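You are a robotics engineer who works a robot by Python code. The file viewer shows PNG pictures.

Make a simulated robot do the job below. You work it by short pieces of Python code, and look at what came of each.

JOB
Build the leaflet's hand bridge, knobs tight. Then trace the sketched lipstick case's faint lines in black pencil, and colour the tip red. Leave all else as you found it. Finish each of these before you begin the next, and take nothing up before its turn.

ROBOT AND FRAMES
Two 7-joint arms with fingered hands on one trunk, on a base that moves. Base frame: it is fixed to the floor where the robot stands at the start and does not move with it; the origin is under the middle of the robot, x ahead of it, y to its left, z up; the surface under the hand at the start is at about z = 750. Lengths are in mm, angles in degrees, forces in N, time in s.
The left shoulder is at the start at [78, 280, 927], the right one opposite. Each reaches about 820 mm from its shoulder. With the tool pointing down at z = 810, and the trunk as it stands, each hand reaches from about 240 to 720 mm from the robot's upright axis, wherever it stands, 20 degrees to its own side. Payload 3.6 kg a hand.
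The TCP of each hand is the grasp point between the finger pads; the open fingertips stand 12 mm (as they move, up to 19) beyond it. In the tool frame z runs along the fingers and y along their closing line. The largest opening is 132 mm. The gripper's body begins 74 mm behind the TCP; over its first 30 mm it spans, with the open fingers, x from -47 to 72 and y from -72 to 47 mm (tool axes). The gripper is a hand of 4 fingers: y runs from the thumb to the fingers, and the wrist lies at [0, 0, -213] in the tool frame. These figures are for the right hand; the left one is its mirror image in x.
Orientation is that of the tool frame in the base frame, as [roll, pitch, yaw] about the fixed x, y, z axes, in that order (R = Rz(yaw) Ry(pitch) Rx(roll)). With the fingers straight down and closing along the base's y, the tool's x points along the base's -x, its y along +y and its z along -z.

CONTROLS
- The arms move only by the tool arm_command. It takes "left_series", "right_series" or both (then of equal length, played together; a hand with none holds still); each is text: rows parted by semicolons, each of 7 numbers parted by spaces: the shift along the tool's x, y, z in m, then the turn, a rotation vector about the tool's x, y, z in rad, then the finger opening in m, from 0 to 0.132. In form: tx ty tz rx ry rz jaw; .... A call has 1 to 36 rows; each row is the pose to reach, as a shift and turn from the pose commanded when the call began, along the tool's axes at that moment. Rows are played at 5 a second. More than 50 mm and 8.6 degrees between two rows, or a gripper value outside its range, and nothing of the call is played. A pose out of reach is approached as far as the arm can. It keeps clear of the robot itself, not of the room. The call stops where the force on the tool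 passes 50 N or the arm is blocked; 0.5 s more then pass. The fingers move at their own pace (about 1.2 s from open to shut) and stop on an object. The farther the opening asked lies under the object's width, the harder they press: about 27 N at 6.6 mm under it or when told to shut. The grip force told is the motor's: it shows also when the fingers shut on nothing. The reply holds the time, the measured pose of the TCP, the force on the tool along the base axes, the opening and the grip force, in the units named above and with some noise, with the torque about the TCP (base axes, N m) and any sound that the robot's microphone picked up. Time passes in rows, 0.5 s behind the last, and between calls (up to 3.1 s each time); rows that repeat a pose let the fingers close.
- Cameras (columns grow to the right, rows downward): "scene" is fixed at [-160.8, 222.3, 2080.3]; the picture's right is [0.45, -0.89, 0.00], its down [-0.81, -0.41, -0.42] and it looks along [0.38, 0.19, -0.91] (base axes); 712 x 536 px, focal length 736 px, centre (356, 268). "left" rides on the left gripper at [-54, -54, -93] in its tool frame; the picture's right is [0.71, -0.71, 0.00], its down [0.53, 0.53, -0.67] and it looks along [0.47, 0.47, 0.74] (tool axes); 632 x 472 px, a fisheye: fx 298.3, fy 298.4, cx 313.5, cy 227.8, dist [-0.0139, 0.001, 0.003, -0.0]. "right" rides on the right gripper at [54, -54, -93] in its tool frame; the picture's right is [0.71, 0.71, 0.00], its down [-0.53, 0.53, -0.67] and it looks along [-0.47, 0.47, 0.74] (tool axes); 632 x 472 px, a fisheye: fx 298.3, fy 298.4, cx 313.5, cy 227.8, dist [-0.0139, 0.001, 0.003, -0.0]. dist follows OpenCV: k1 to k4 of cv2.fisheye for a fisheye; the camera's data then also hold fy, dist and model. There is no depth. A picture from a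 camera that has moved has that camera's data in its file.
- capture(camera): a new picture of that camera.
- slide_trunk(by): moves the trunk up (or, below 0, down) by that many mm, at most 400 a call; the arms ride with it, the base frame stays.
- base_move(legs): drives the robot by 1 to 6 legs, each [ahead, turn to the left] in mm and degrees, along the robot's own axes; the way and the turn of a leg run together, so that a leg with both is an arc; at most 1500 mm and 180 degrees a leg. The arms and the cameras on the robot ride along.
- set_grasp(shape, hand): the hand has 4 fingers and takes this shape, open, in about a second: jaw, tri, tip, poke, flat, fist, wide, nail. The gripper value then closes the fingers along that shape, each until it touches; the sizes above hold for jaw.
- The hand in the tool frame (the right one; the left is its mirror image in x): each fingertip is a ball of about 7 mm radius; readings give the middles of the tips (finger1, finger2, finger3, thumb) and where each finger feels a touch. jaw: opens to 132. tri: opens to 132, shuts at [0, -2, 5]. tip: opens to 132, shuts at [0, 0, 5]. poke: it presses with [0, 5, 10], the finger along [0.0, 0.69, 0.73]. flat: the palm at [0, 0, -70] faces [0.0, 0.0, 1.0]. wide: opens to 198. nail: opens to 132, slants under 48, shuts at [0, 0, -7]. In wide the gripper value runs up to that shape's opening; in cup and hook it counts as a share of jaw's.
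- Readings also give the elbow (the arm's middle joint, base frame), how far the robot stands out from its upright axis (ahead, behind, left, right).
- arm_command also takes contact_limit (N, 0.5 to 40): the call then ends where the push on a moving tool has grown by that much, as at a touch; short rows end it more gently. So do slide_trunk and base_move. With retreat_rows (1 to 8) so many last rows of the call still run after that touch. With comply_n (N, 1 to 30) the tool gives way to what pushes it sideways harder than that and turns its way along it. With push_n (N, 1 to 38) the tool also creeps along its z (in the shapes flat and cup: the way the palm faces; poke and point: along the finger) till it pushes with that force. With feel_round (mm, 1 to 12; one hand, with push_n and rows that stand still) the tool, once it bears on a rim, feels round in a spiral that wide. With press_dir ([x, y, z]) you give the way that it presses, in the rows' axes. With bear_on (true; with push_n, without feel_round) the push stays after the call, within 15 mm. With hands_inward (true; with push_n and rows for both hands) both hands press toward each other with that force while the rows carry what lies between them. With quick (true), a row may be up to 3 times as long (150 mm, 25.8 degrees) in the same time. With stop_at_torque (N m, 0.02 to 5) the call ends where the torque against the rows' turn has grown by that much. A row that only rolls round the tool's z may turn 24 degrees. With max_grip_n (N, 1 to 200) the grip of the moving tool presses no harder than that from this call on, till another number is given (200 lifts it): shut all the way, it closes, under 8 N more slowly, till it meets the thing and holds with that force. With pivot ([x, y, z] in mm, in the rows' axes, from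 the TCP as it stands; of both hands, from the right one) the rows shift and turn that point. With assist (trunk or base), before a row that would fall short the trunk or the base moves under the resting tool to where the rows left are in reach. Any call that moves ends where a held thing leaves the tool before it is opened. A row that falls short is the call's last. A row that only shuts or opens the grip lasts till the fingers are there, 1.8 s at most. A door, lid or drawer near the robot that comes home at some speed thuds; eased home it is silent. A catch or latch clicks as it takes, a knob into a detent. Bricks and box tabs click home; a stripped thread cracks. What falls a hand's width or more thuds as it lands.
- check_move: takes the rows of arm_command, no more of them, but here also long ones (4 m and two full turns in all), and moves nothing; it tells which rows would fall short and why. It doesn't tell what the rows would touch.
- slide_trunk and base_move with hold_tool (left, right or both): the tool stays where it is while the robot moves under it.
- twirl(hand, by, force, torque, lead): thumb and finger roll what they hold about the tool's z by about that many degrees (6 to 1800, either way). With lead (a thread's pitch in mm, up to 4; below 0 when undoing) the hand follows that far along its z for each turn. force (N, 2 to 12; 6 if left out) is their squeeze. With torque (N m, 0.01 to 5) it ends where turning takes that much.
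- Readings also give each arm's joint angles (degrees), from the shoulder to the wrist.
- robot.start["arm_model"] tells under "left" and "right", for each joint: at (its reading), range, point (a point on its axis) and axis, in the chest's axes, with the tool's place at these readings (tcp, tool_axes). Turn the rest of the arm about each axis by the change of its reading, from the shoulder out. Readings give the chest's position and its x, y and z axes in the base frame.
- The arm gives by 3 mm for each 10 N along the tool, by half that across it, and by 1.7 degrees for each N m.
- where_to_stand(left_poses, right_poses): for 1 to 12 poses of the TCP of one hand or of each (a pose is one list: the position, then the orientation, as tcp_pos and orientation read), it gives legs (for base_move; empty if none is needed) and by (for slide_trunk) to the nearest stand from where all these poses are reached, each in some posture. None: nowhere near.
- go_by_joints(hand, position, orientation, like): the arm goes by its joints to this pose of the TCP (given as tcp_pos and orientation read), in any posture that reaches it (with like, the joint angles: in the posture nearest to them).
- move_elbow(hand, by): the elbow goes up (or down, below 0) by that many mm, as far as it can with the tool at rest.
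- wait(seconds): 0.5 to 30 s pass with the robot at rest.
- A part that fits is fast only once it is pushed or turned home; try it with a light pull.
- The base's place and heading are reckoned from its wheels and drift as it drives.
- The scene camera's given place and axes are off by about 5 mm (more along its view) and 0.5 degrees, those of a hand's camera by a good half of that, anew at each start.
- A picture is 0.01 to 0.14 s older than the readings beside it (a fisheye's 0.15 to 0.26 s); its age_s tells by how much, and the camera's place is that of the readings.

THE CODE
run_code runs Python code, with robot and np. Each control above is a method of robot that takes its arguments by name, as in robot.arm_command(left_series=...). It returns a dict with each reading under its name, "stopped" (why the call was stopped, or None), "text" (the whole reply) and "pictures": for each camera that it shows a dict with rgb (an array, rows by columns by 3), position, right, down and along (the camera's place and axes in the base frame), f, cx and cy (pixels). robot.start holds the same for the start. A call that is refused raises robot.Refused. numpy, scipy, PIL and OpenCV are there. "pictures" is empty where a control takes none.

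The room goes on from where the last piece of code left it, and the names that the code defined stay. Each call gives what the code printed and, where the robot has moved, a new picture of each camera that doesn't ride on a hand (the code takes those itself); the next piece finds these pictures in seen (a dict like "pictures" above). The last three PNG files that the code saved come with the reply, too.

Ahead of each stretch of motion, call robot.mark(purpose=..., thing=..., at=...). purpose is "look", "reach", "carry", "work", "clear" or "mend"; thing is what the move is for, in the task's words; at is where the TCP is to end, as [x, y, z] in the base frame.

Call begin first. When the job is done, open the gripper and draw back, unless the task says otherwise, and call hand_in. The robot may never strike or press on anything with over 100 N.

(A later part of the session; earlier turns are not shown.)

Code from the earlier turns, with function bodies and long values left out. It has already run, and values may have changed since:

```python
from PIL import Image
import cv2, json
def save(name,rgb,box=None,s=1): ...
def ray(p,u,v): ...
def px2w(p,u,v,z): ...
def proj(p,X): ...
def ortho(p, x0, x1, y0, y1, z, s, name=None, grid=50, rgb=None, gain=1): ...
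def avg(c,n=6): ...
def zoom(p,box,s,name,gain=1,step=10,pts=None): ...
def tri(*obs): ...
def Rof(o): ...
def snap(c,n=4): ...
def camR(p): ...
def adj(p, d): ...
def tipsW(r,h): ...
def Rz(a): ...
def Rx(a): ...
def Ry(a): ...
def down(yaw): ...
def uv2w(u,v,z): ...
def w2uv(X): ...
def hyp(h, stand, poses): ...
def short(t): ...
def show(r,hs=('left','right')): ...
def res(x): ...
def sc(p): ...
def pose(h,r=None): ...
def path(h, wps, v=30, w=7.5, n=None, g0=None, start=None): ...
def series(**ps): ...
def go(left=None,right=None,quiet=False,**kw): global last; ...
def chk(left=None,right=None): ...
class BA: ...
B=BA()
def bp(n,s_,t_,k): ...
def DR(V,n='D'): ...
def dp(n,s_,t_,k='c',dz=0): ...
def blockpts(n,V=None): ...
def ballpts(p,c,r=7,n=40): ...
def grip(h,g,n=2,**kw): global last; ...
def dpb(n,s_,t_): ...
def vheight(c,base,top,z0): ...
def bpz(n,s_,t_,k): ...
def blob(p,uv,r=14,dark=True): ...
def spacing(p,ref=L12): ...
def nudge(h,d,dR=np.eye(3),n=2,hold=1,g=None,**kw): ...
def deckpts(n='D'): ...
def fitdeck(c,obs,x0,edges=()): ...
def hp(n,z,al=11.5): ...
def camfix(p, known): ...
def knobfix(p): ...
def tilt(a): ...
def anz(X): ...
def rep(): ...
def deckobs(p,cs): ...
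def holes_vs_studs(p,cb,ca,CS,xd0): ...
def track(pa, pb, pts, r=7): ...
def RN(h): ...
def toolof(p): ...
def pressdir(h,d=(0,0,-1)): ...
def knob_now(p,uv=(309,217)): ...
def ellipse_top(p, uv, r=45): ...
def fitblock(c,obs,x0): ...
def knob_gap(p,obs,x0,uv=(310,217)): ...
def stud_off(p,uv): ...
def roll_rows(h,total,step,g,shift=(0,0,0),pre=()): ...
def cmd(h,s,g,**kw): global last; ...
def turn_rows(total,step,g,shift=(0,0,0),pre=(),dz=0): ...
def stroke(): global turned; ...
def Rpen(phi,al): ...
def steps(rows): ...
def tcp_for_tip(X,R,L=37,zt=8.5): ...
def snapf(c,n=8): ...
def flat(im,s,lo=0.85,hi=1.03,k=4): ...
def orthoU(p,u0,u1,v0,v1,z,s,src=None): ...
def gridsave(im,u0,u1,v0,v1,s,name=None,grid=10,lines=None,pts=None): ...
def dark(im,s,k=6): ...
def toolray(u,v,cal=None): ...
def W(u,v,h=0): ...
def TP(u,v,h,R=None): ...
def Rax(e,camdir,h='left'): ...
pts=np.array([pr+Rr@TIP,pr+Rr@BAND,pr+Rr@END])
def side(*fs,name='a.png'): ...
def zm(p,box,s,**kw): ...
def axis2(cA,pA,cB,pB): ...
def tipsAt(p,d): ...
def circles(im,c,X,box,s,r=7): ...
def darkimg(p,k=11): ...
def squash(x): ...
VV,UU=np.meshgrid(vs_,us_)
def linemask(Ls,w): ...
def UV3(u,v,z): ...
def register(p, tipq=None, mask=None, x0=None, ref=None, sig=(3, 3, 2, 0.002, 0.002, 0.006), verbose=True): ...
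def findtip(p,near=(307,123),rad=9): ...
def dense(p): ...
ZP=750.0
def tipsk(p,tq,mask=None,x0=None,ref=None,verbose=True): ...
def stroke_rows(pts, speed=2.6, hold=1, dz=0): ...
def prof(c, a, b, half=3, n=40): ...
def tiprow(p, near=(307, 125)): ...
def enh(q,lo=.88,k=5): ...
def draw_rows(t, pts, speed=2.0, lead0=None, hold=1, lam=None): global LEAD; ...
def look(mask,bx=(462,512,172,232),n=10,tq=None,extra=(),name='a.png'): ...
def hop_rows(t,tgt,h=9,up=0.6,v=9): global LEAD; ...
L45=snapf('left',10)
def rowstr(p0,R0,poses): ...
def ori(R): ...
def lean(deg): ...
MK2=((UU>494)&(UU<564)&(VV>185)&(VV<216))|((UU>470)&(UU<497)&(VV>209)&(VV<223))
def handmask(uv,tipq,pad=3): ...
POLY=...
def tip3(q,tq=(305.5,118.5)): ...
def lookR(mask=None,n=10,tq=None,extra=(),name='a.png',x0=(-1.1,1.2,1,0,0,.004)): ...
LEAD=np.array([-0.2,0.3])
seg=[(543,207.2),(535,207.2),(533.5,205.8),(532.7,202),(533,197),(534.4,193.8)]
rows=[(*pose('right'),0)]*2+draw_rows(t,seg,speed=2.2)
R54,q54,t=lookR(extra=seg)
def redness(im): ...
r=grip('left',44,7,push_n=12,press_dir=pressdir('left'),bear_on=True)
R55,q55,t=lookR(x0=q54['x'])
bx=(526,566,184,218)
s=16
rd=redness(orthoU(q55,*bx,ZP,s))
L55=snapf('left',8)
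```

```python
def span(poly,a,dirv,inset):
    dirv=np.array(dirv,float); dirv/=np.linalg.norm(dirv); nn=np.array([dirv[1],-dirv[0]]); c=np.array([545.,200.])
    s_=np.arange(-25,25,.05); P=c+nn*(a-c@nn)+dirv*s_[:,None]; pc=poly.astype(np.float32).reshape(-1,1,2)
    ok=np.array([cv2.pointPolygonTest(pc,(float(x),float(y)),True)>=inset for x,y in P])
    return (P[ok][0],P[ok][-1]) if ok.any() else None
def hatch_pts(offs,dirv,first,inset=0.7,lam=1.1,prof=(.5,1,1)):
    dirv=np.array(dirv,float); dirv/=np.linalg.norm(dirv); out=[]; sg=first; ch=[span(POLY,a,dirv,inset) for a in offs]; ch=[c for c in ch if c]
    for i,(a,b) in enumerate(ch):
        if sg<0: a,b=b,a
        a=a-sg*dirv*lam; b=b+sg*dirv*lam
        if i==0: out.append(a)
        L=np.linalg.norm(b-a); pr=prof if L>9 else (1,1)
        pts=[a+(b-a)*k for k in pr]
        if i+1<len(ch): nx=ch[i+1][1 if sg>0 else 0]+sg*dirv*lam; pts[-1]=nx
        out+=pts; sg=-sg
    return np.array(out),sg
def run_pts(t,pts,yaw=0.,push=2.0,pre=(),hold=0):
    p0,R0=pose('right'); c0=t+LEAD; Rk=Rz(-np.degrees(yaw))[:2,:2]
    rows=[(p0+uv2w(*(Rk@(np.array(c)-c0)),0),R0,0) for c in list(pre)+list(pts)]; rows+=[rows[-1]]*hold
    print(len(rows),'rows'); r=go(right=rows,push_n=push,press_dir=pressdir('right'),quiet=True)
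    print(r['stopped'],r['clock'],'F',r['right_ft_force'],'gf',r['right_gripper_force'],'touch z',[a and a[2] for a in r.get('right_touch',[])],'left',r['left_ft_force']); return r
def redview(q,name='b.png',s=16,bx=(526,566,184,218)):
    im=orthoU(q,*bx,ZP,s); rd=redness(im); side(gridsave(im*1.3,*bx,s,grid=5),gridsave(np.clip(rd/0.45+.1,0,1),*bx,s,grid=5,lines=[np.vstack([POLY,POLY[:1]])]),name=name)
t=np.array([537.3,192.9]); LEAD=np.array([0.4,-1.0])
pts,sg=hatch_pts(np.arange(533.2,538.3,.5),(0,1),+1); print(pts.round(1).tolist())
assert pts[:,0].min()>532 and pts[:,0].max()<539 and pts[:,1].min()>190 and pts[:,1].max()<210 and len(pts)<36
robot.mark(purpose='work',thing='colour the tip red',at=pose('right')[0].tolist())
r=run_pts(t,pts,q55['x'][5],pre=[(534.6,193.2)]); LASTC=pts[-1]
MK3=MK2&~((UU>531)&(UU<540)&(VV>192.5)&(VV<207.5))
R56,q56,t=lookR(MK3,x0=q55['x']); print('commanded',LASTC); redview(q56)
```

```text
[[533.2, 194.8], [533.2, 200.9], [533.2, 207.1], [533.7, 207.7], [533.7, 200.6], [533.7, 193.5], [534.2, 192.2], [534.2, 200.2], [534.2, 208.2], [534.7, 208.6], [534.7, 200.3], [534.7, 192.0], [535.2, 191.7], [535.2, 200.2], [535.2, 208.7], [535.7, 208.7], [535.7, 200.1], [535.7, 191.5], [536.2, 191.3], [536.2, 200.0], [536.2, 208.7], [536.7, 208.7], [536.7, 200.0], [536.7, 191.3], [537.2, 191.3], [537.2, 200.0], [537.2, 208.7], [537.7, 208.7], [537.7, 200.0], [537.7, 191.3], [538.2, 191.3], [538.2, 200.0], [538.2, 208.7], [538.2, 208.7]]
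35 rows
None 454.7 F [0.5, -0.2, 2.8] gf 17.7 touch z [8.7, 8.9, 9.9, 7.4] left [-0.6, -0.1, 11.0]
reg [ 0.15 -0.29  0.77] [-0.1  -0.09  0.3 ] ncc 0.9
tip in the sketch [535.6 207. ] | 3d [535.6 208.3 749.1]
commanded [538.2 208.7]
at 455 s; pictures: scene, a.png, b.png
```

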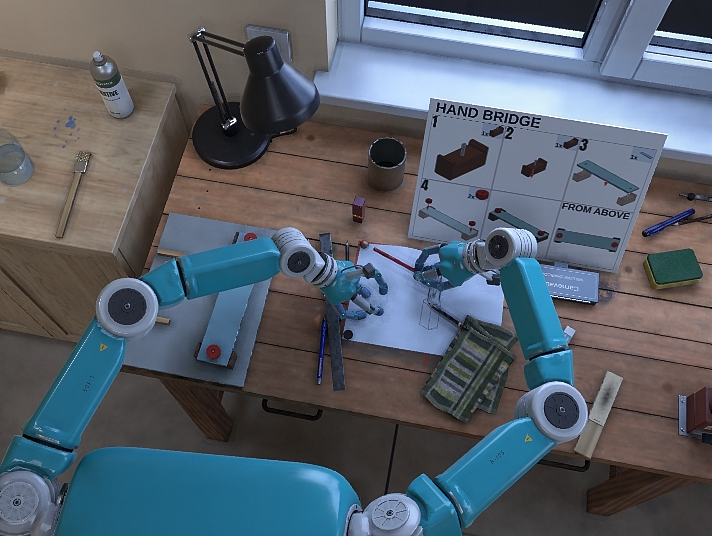

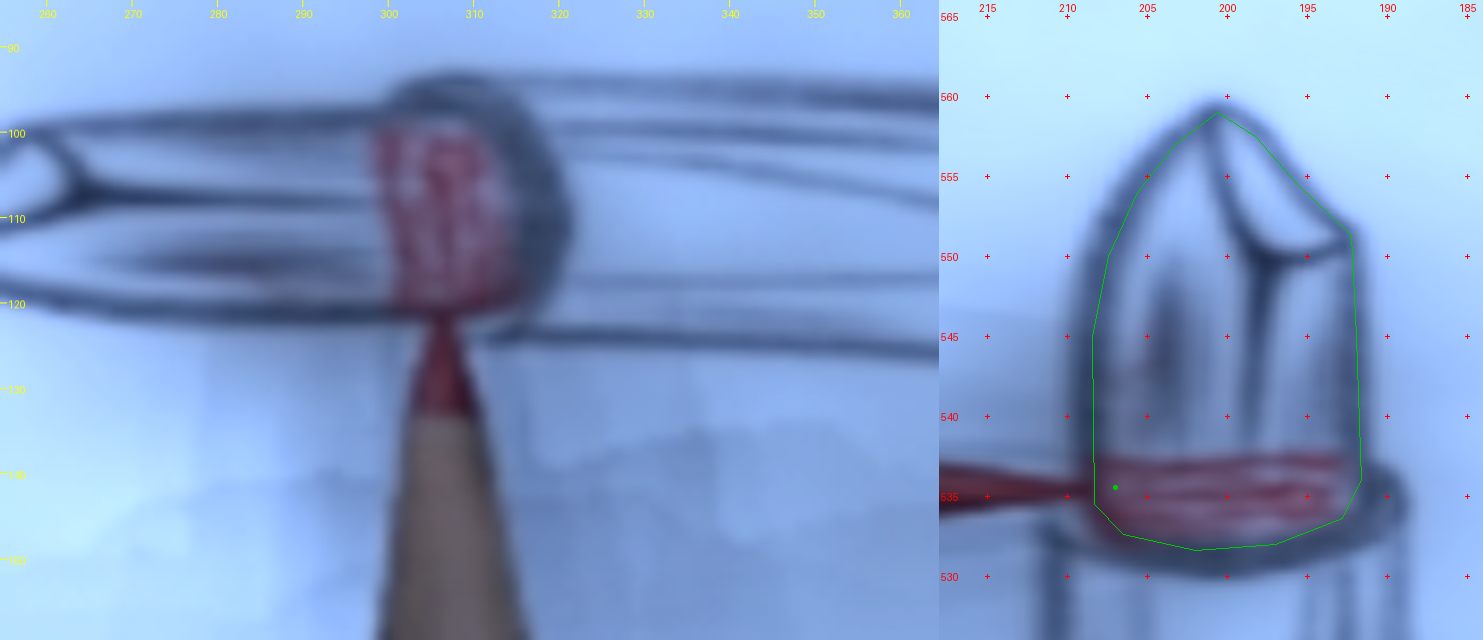

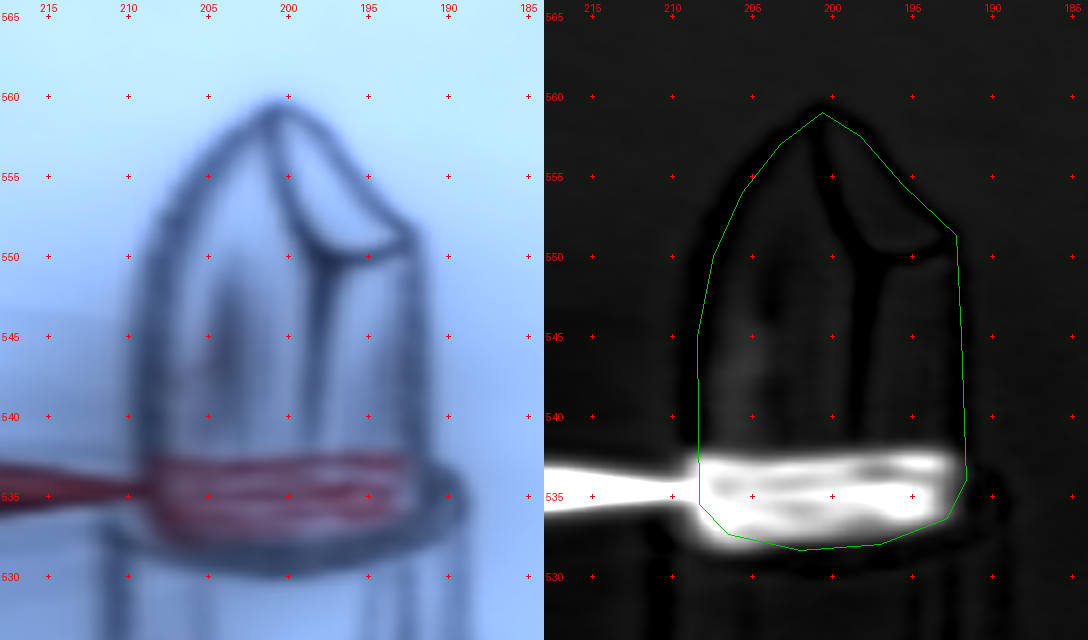

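```python
L56=snapf('left',8); lc55=adj(L55,B.val['cam_L'])
def sheetshift(Pa,Pb):
    a=dict(lc55); a['f32']=Pa['f32']; b=dict(lc55); b['f32']=Pb['f32']; out=[]
    for nm,bx_ in (('case',(425,497,196,226)),('far-left weight',(570,620,325,375)),('ruler, fixed',(260,320,350,420))):
        ia=orthoU(a,*bx_,ZP,5).mean(-1); ib=orthoU(b,*bx_,ZP,5).mean(-1)
        ia=ia-cv2.GaussianBlur(ia,(0,0),12); ib=ib-cv2.GaussianBlur(ib,(0,0),12); m=30
        cc=cv2.matchTemplate(ib,ia[m:-m,m:-m],cv2.TM_CCOEFF_NORMED); k=np.unravel_index(cc.argmax(),cc.shape); out.append((nm,-(k[0]-m)/5,-(k[1]-m)/5,round(float(cc.max()),2)))
    return out
print('after stroke 1',sheetshift(L45,L55)); print('after band',sheetshift(L45,L56)); print(sheetshift(L55,L56))
Image.fromarray(np.vstack([np.array(zm(p,(80,0,520,110),2.8,gain=1.2,step=50)) for p in (L45,L55,L56)])).save('a.png')
```

```text
after stroke 1 [('case', np.float64(-4.2), np.float64(-2.4), 0.68), ('far-left weight', np.float64(0.0), np.float64(-3.0), 0.9), ('ruler, fixed', np.float64(-1.2), np.float64(0.6), 0.89)]
after band [('case', np.float64(-1.8), np.float64(0.8), 0.81), ('far-left weight', np.float64(0.2), np.float64(-2.2), 0.88), ('ruler, fixed', np.float64(-0.4), np.float64(0.0), 0.95)]
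[('case', np.float64(2.2), np.float64(3.0), 0.65), ('far-left weight', np.float64(-0.2), np.float64(1.0), 0.89), ('ruler, fixed', np.float64(0.6), np.float64(-0.6), 0.93)]
at 455 s; pictures: a.png
```

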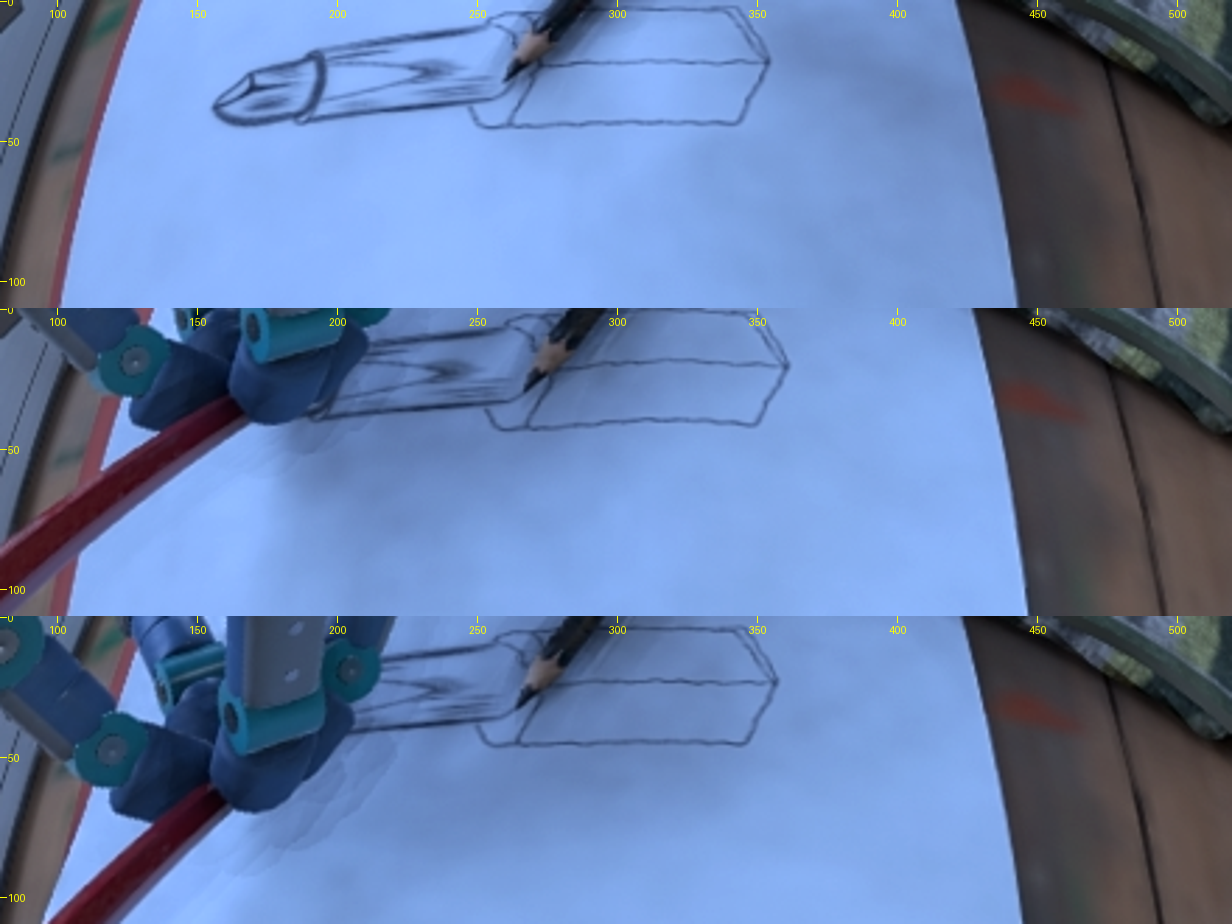

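```python
t=np.array([536.9,209.4]); LEAD=np.zeros(2)
pts,sg=hatch_pts(np.arange(537.7,542.8,.5),(0,1),-1)
r=run_pts(t,pts,0.005); LASTC=pts[-1]
def MKu(u): return MK2&~((UU>531)&(UU<u)&(VV>192.5)&(VV<207.5))
R57,q57,t=lookR(MKu(545),x0=q56['x'],tq=(306,120)); print('commanded',LASTC); redview(q57)
```

```text
34 rows
None 462.2 F [-0.6, 0.5, 1.5] gf 18.1 touch z [7.8, 7.8, 9.7, 6.8] left [-0.3, -0.2, 12.6]
reg [1.91 1.39 2.16] [-0.08 -0.17  0.66] ncc 0.8
tip in the sketch [542.1 192.7] | 3d [542.1 192.6 749.8]
commanded [542.7  191.45]
at 462 s; pictures: scene, a.png, b.png
```

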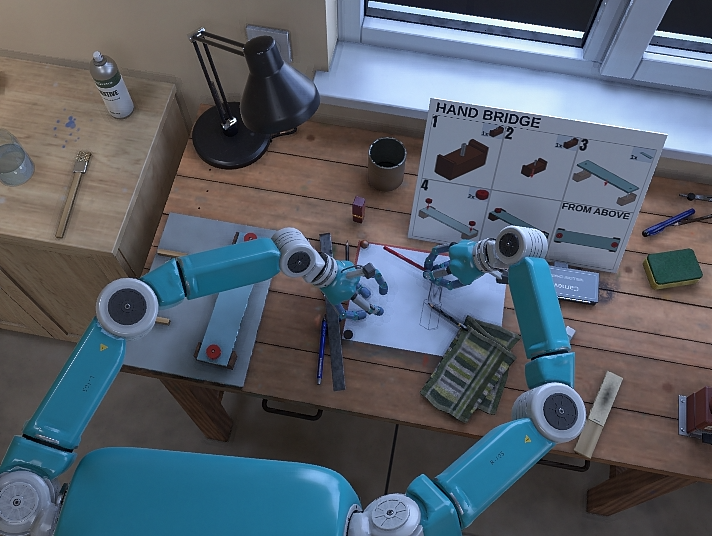

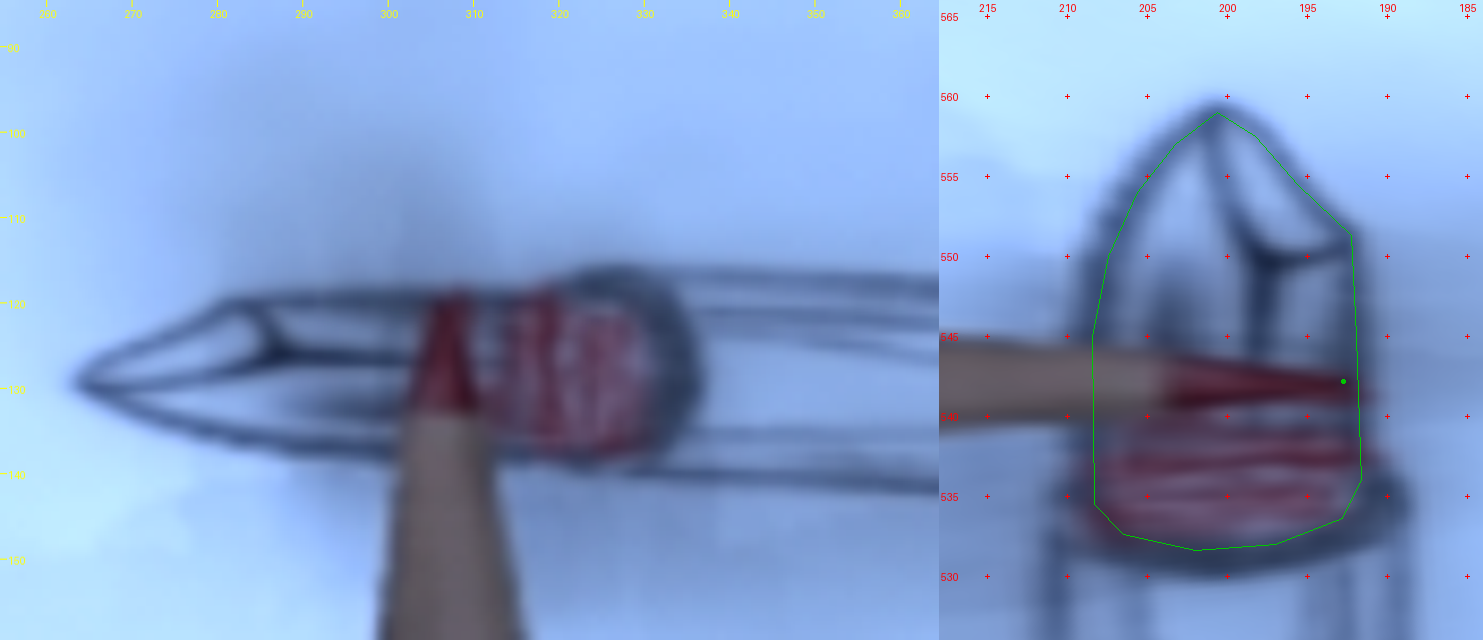

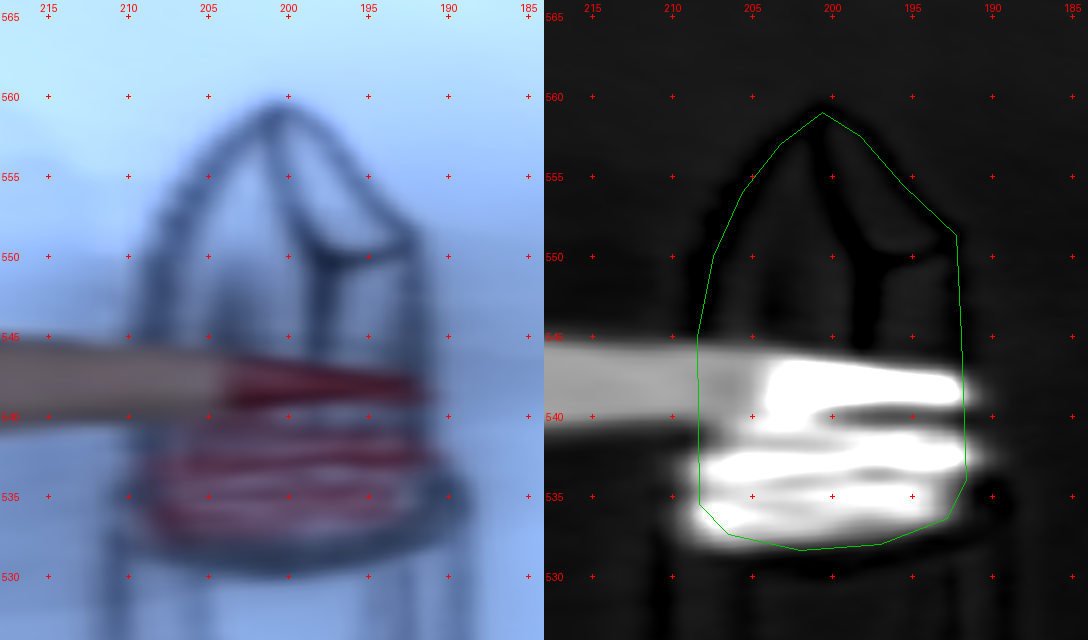

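```python
t=np.array([541.8,190.6]); LEAD=np.zeros(2)
pts,sg=hatch_pts(np.arange(542.3,547.4,.5),(0,1),+1)
r=run_pts(t,pts,0.008); LASTC=pts[-1]
R58,q58,t=lookR(MKu(550),x0=q56['x'],tq=(306,120)); print('commanded',LASTC); redview(q58)
```

```text
34 rows
None 469.5 F [0.1, 0.3, 1.6] gf 18.3 touch z [7.6, 8.7, 9.9, 7.8] left [-1.1, -0.3, 13.0]
reg [2.36 2.49 1.06] [-0.07 -0.19  0.86] ncc 0.88
tip in the sketch [547.9 210. ] | 3d [547.9 209.6 750. ]
commanded [547.3 208.3]
at 470 s; pictures: scene, a.png, b.png
```

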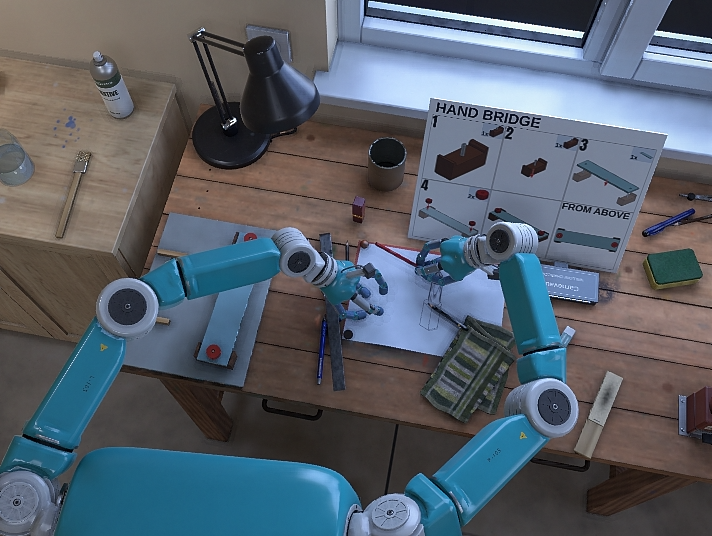

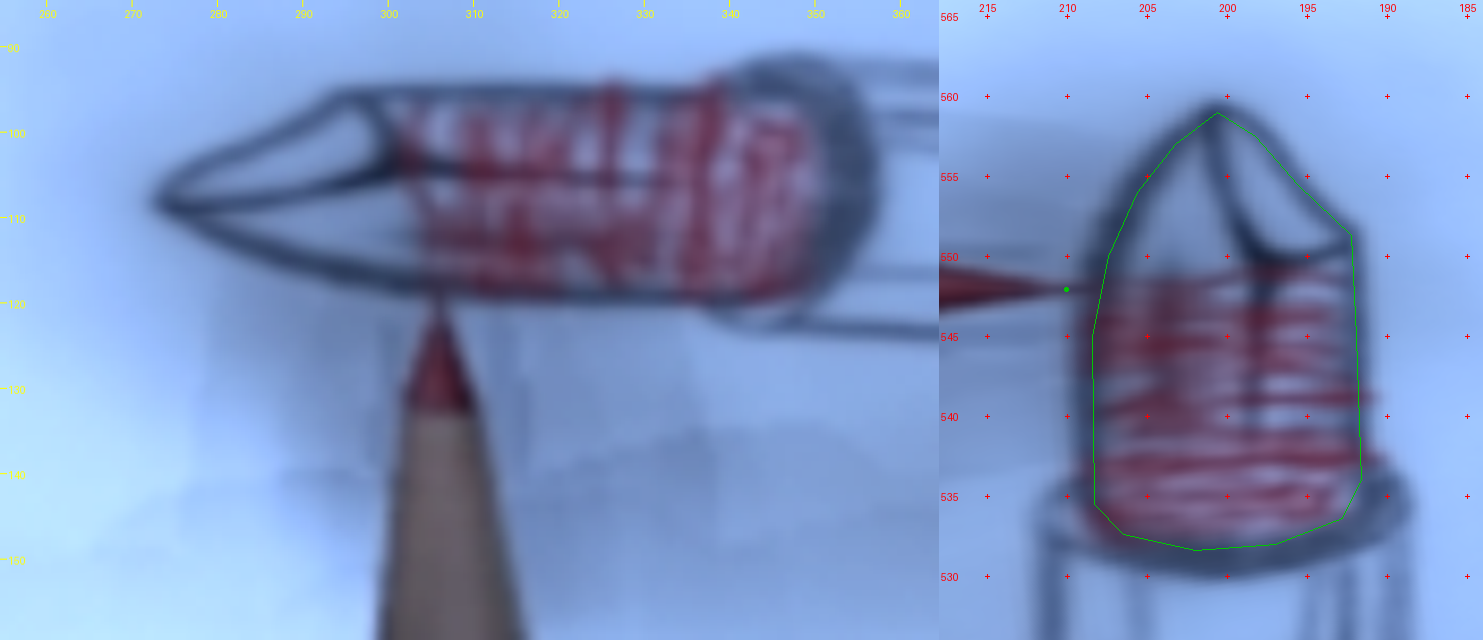

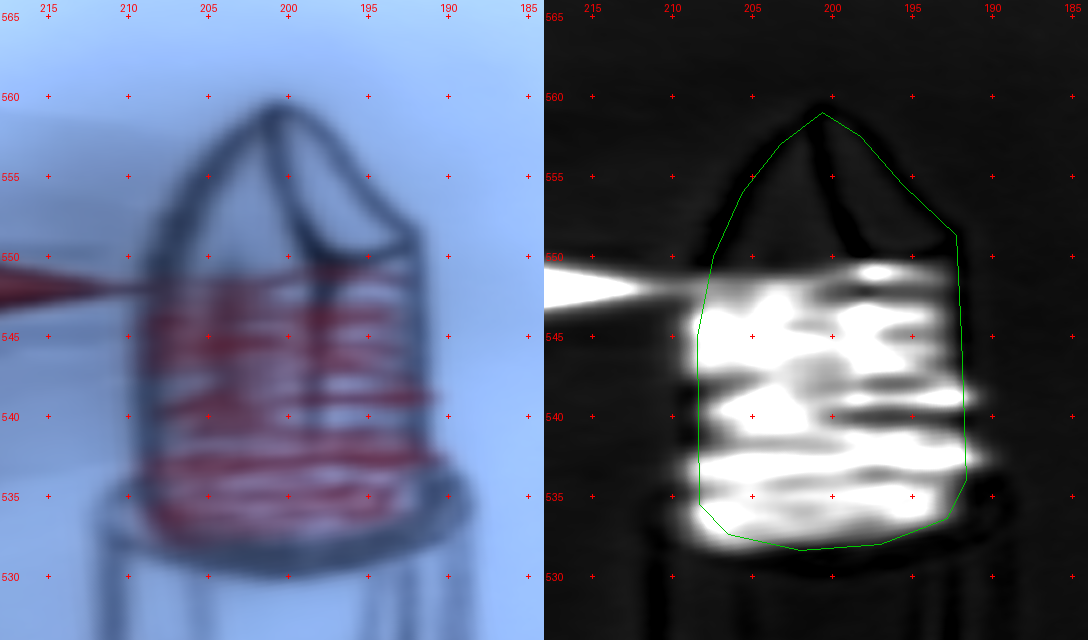

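```python
t=np.array([548.3,209.5]); LEAD=np.zeros(2)
pts,sg=hatch_pts(np.arange(548.4,553.5,.5),(0,1),-1,inset=0.9,lam=1.0)
r=run_pts(t,pts,0.012); LASTC=pts[-1]
R59,q59,t=lookR(MKu(531)&~((UU>531)&(UU<556)&(VV>193)&(VV<207)),x0=q58['x'],tq=(306,119.5)); print('commanded',LASTC); redview(q59)
```

```text
34 rows
None 476.9 F [-1.2, 2.0, 2.4] gf 17.6 touch z [8.2, 8.5, 9.1, 7.1] left [0.6, 0.1, 12.3]
reg [1.98 1.87 1.11] [-0.03 -0.18  0.72] ncc 0.79
tip in the sketch [553.1 196. ] | 3d [553.1 195.6 750. ]
commanded [553.4  194.75]
at 477 s; pictures: scene, a.png, b.png
```

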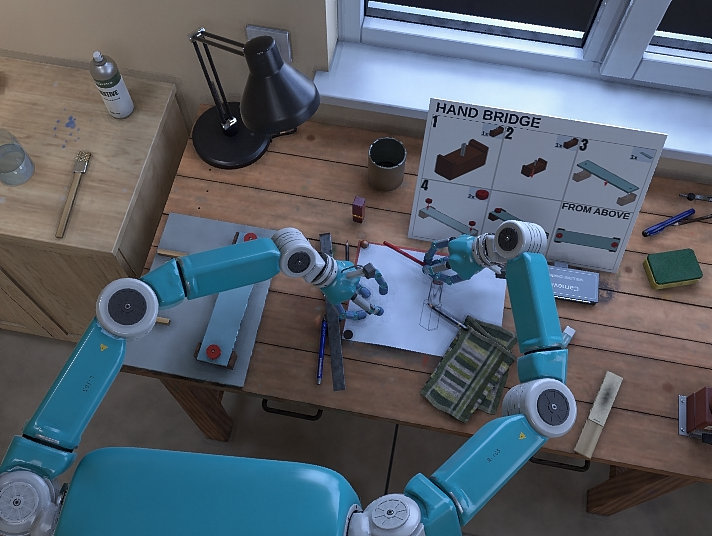

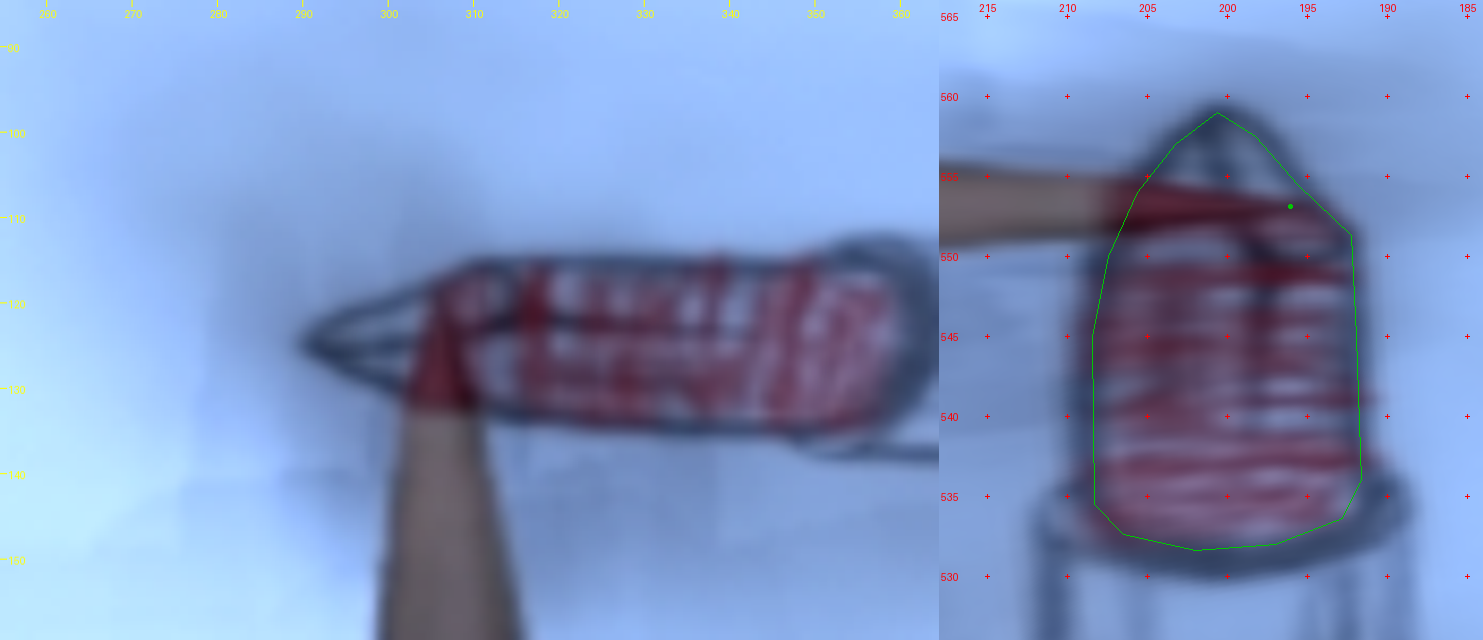

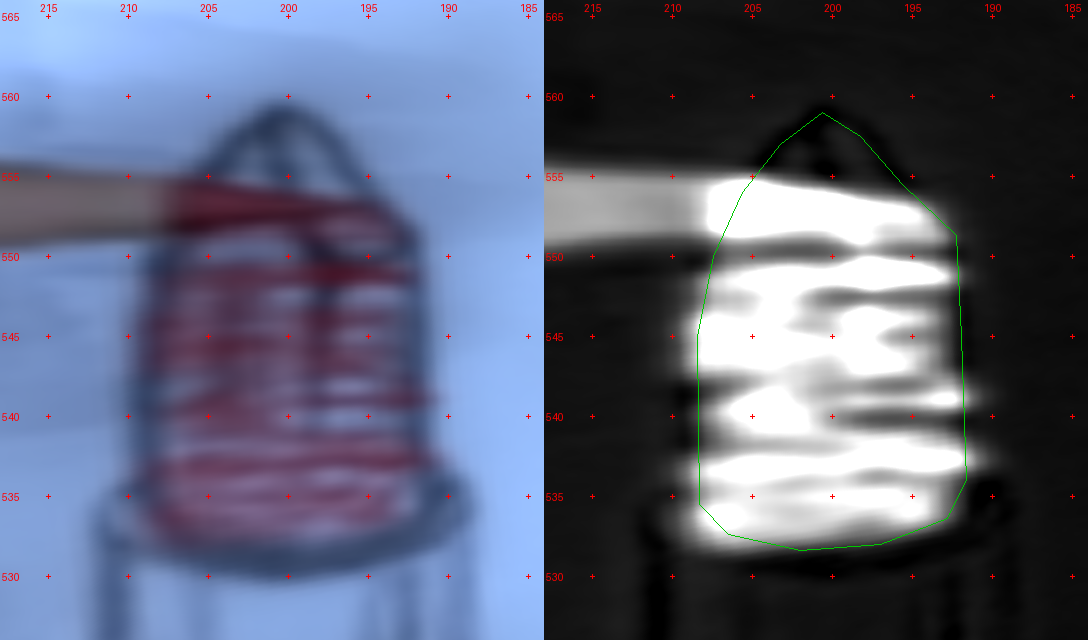

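```python
t=np.array([552.9,194.7]); LEAD=np.zeros(2)
pts,sg=hatch_pts(np.arange(553.3,557.9,.45),(0,1),+1,inset=0.8,lam=1.1); print(pts[-8:].round(1).tolist())
r=run_pts(t,pts,0.012); LASTC=pts[-1]
MK4=MK2&~((UU>532)&(UU<559)&(VV>193)&(VV<207))
R60,q60,t=lookR(MK4,x0=q59['x'],tq=(306,119.3)); print('commanded',LASTC,sg); redview(q60)
```

```text
[[556.5, 197.3], [556.9, 197.7], [556.9, 203.1], [557.4, 202.5], [557.4, 198.4], [557.8, 199.1], [557.8, 201.9], [557.8, 201.9]]
27 rows
None 482.9 F [-0.3, -0.5, 1.1] gf 18.8 touch z [8.4, 8.8, 10.8, 7.2] left [0.0, -0.9, 11.0]
reg [1.68 1.59 0.79] [-0.   -0.17  0.74] ncc 0.82
tip in the sketch [558.7 201.9] | 3d [558.7 201.4 750.1]
commanded [557.8 201.9] -1
at 483 s; pictures: scene, a.png, b.png
```

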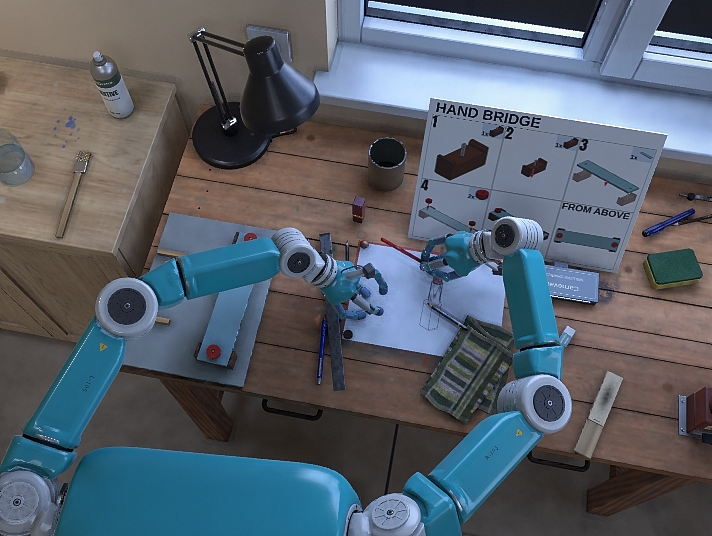

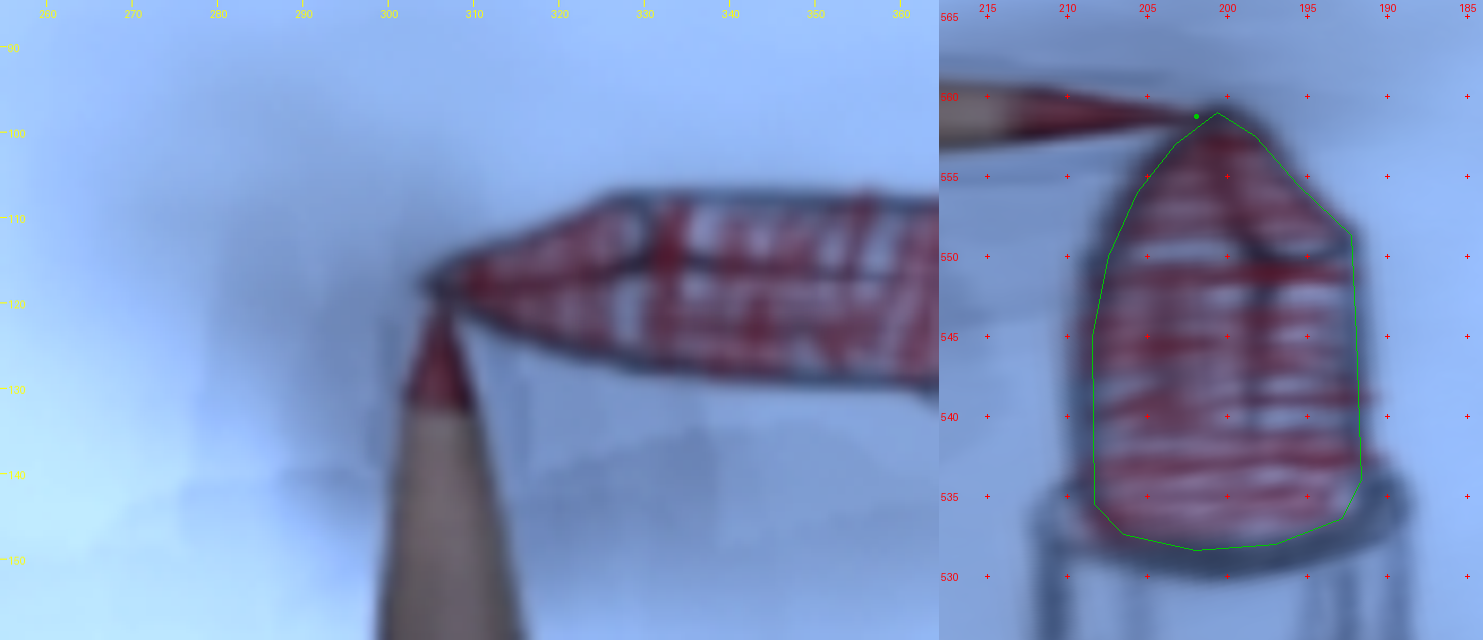

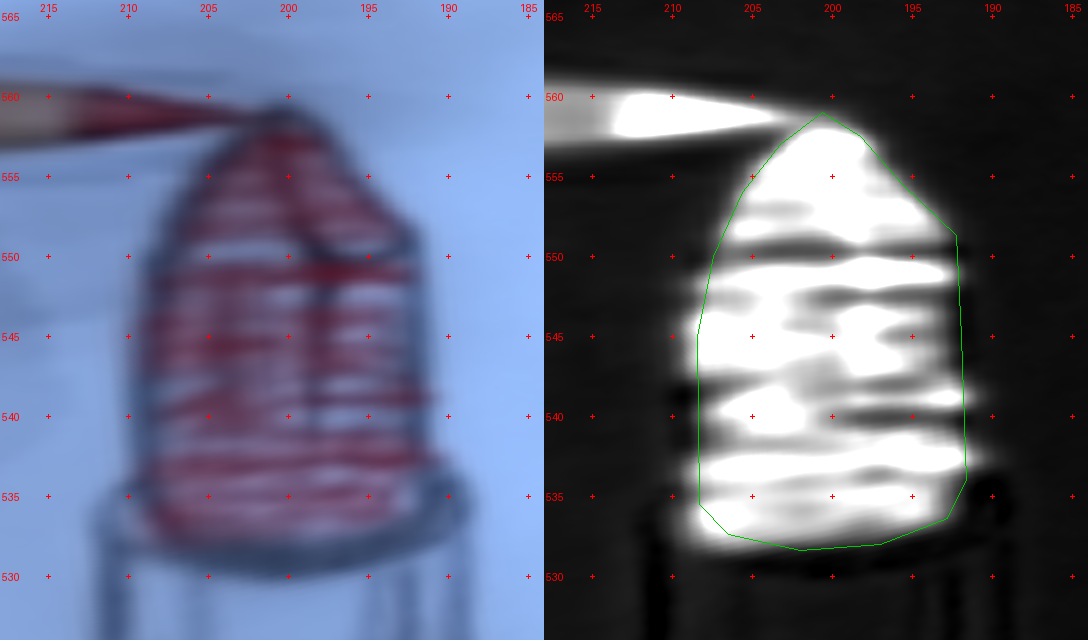

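```python
def hatch_pts(offs,dirv,first,inset=0.7,lam=1.1,step=9.5):
    dirv=np.array(dirv,float); dirv/=np.linalg.norm(dirv); out=[]; sg=first; ch=[span(POLY,a,dirv,inset) for a in offs]; ch=[c for c in ch if c]
    for i,(a,b) in enumerate(ch):
        if sg<0: a,b=b,a
        a=a-sg*dirv*lam; b=b+sg*dirv*lam
        if i==0: out.append(a)
        n=int(np.ceil(np.linalg.norm(b-a)/step)); pts=[a+(b-a)*(k+1)/n for k in range(n)]+[b]
        if i+1<len(ch): pts[-1]=ch[i+1][1 if sg>0 else 0]+sg*dirv*lam
        out+=pts; sg=-sg
    return np.array(out),sg
t=np.array([558.8,202.3]); LEAD=np.zeros(2)
pts,sg=hatch_pts(-np.arange(207.2,203.4,-.5),(1,0),-1,inset=0.95,lam=1.1); print(pts.round(1).tolist())
r=run_pts(t,pts[1:],0.012,pre=[(556.5,201.8),(552.8,204.8),(548.8,206.6),(545,207.3)]); LASTC=pts[-1]
R61,q61,t=lookR(MK4,x0=q60['x'],tq=(306,119.3)); print('commanded',LASTC,sg); redview(q61)
```

```text
[[547.3, 207.2], [540.5, 207.2], [533.7, 207.2], [533.1, 206.7], [541.4, 206.7], [549.8, 206.7], [551.5, 206.2], [542.0, 206.2], [532.6, 206.2], [532.3, 205.7], [539.1, 205.7], [545.8, 205.7], [552.6, 205.7], [553.7, 205.2], [546.5, 205.2], [539.4, 205.2], [532.2, 205.2], [532.1, 204.7], [539.6, 204.7], [547.2, 204.7], [554.7, 204.7], [555.3, 204.2], [547.5, 204.2], [539.8, 204.2], [532.0, 204.2], [531.9, 203.7], [539.9, 203.7], [547.9, 203.7], [556.0, 203.7], [556.0, 203.7]]
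33 rows
None 490.0 F [-1.2, 0.7, 2.5] gf 18.1 touch z [8.5, 9.3, 10.1, 7.0] left [-0.1, -1.5, 11.7]
reg [1.52 1.27 1.56] [-0.01 -0.15  0.72] ncc 0.81
tip in the sketch [555.2 203.8] | 3d [555.2 203.  750.2]
commanded [555.95 203.7 ] -1
at 490 s; pictures: scene, a.png, b.png
```

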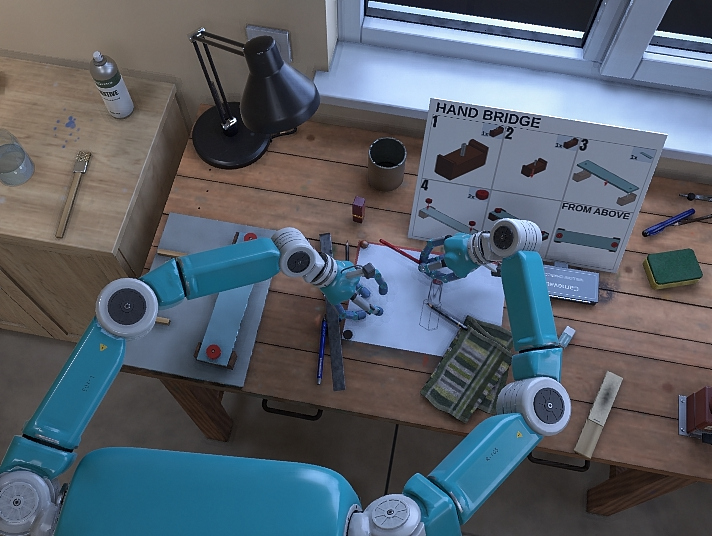

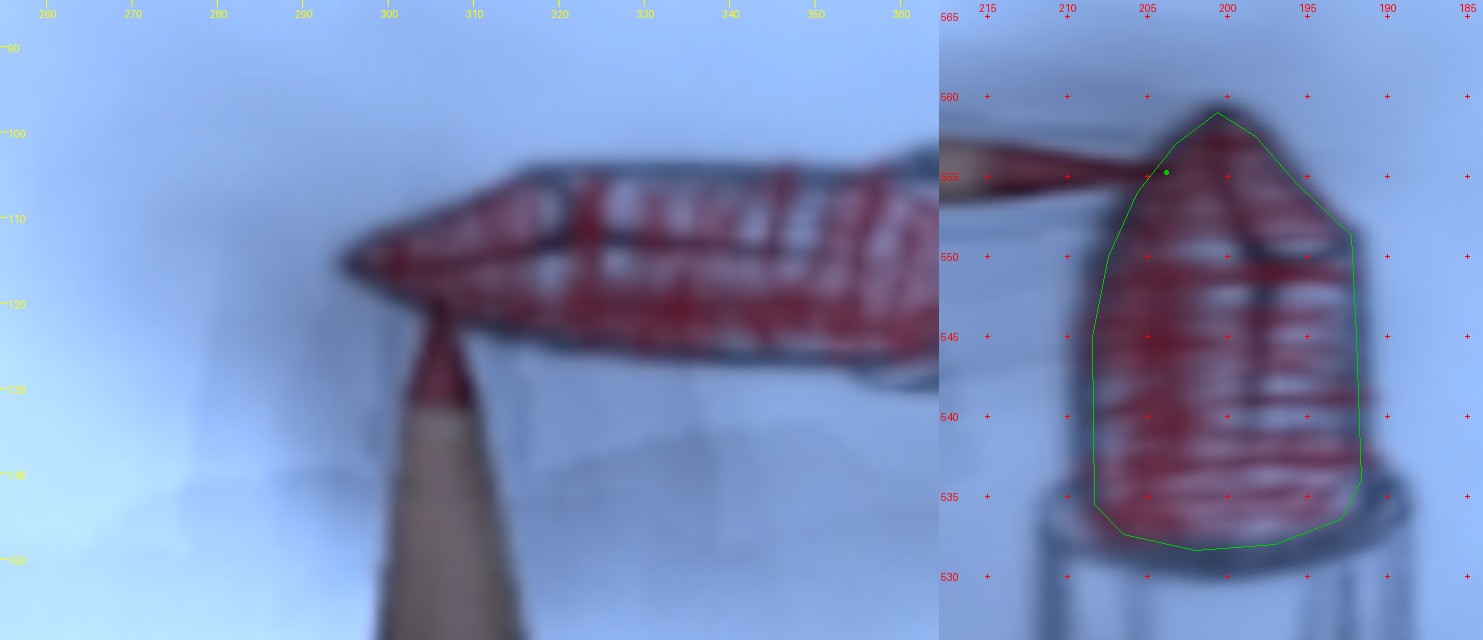

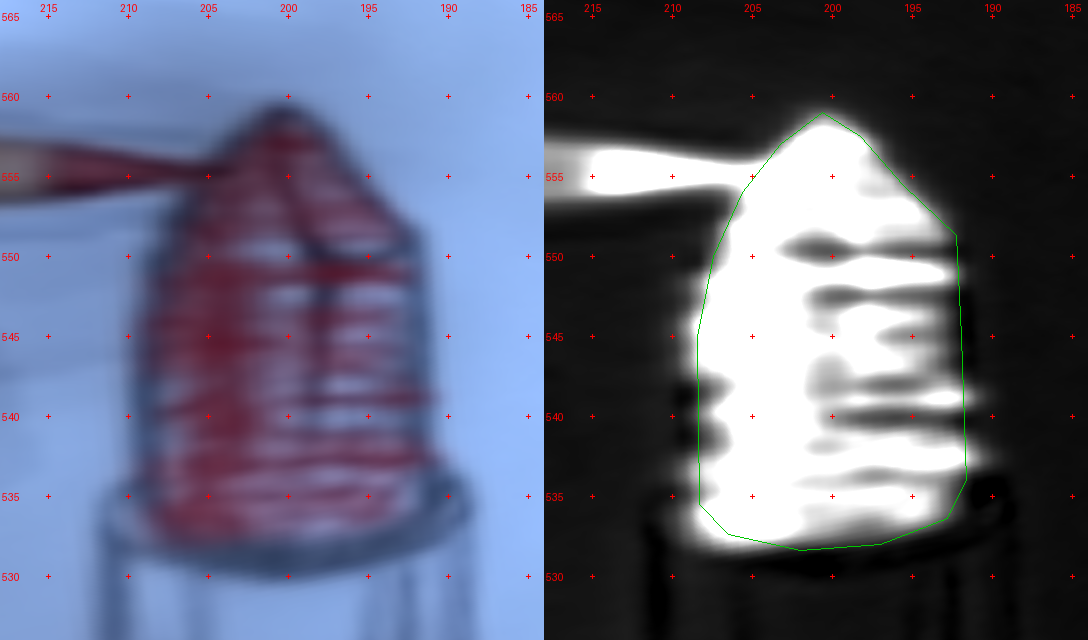

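```python
t=np.array([556.1,202.9]); LEAD=np.zeros(2)
pts,sg=hatch_pts(-np.arange(202.4,198.6,-.5),(1,0),-1,inset=0.9,lam=1.1)
r=run_pts(t,pts,0.012); LASTC=pts[-1]
R62,q62,t=lookR(MK4,x0=q61['x'],tq=(306,119.3)); print('commanded',LASTC,sg); redview(q62)
```

```text
33 rows
None 497.1 F [-1.8, -0.5, 1.3] gf 18.0 touch z [8.3, 9.3, 10.6, 6.5] left [0.1, -0.5, 11.9]
reg [2.07 0.87 1.31] [-0.03 -0.1   0.59] ncc 0.79
tip in the sketch [556.7 198.8] | 3d [556.7 197.8 750.3]
commanded [557.95 198.9 ] -1
at 497 s; pictures: scene, a.png, b.png
```

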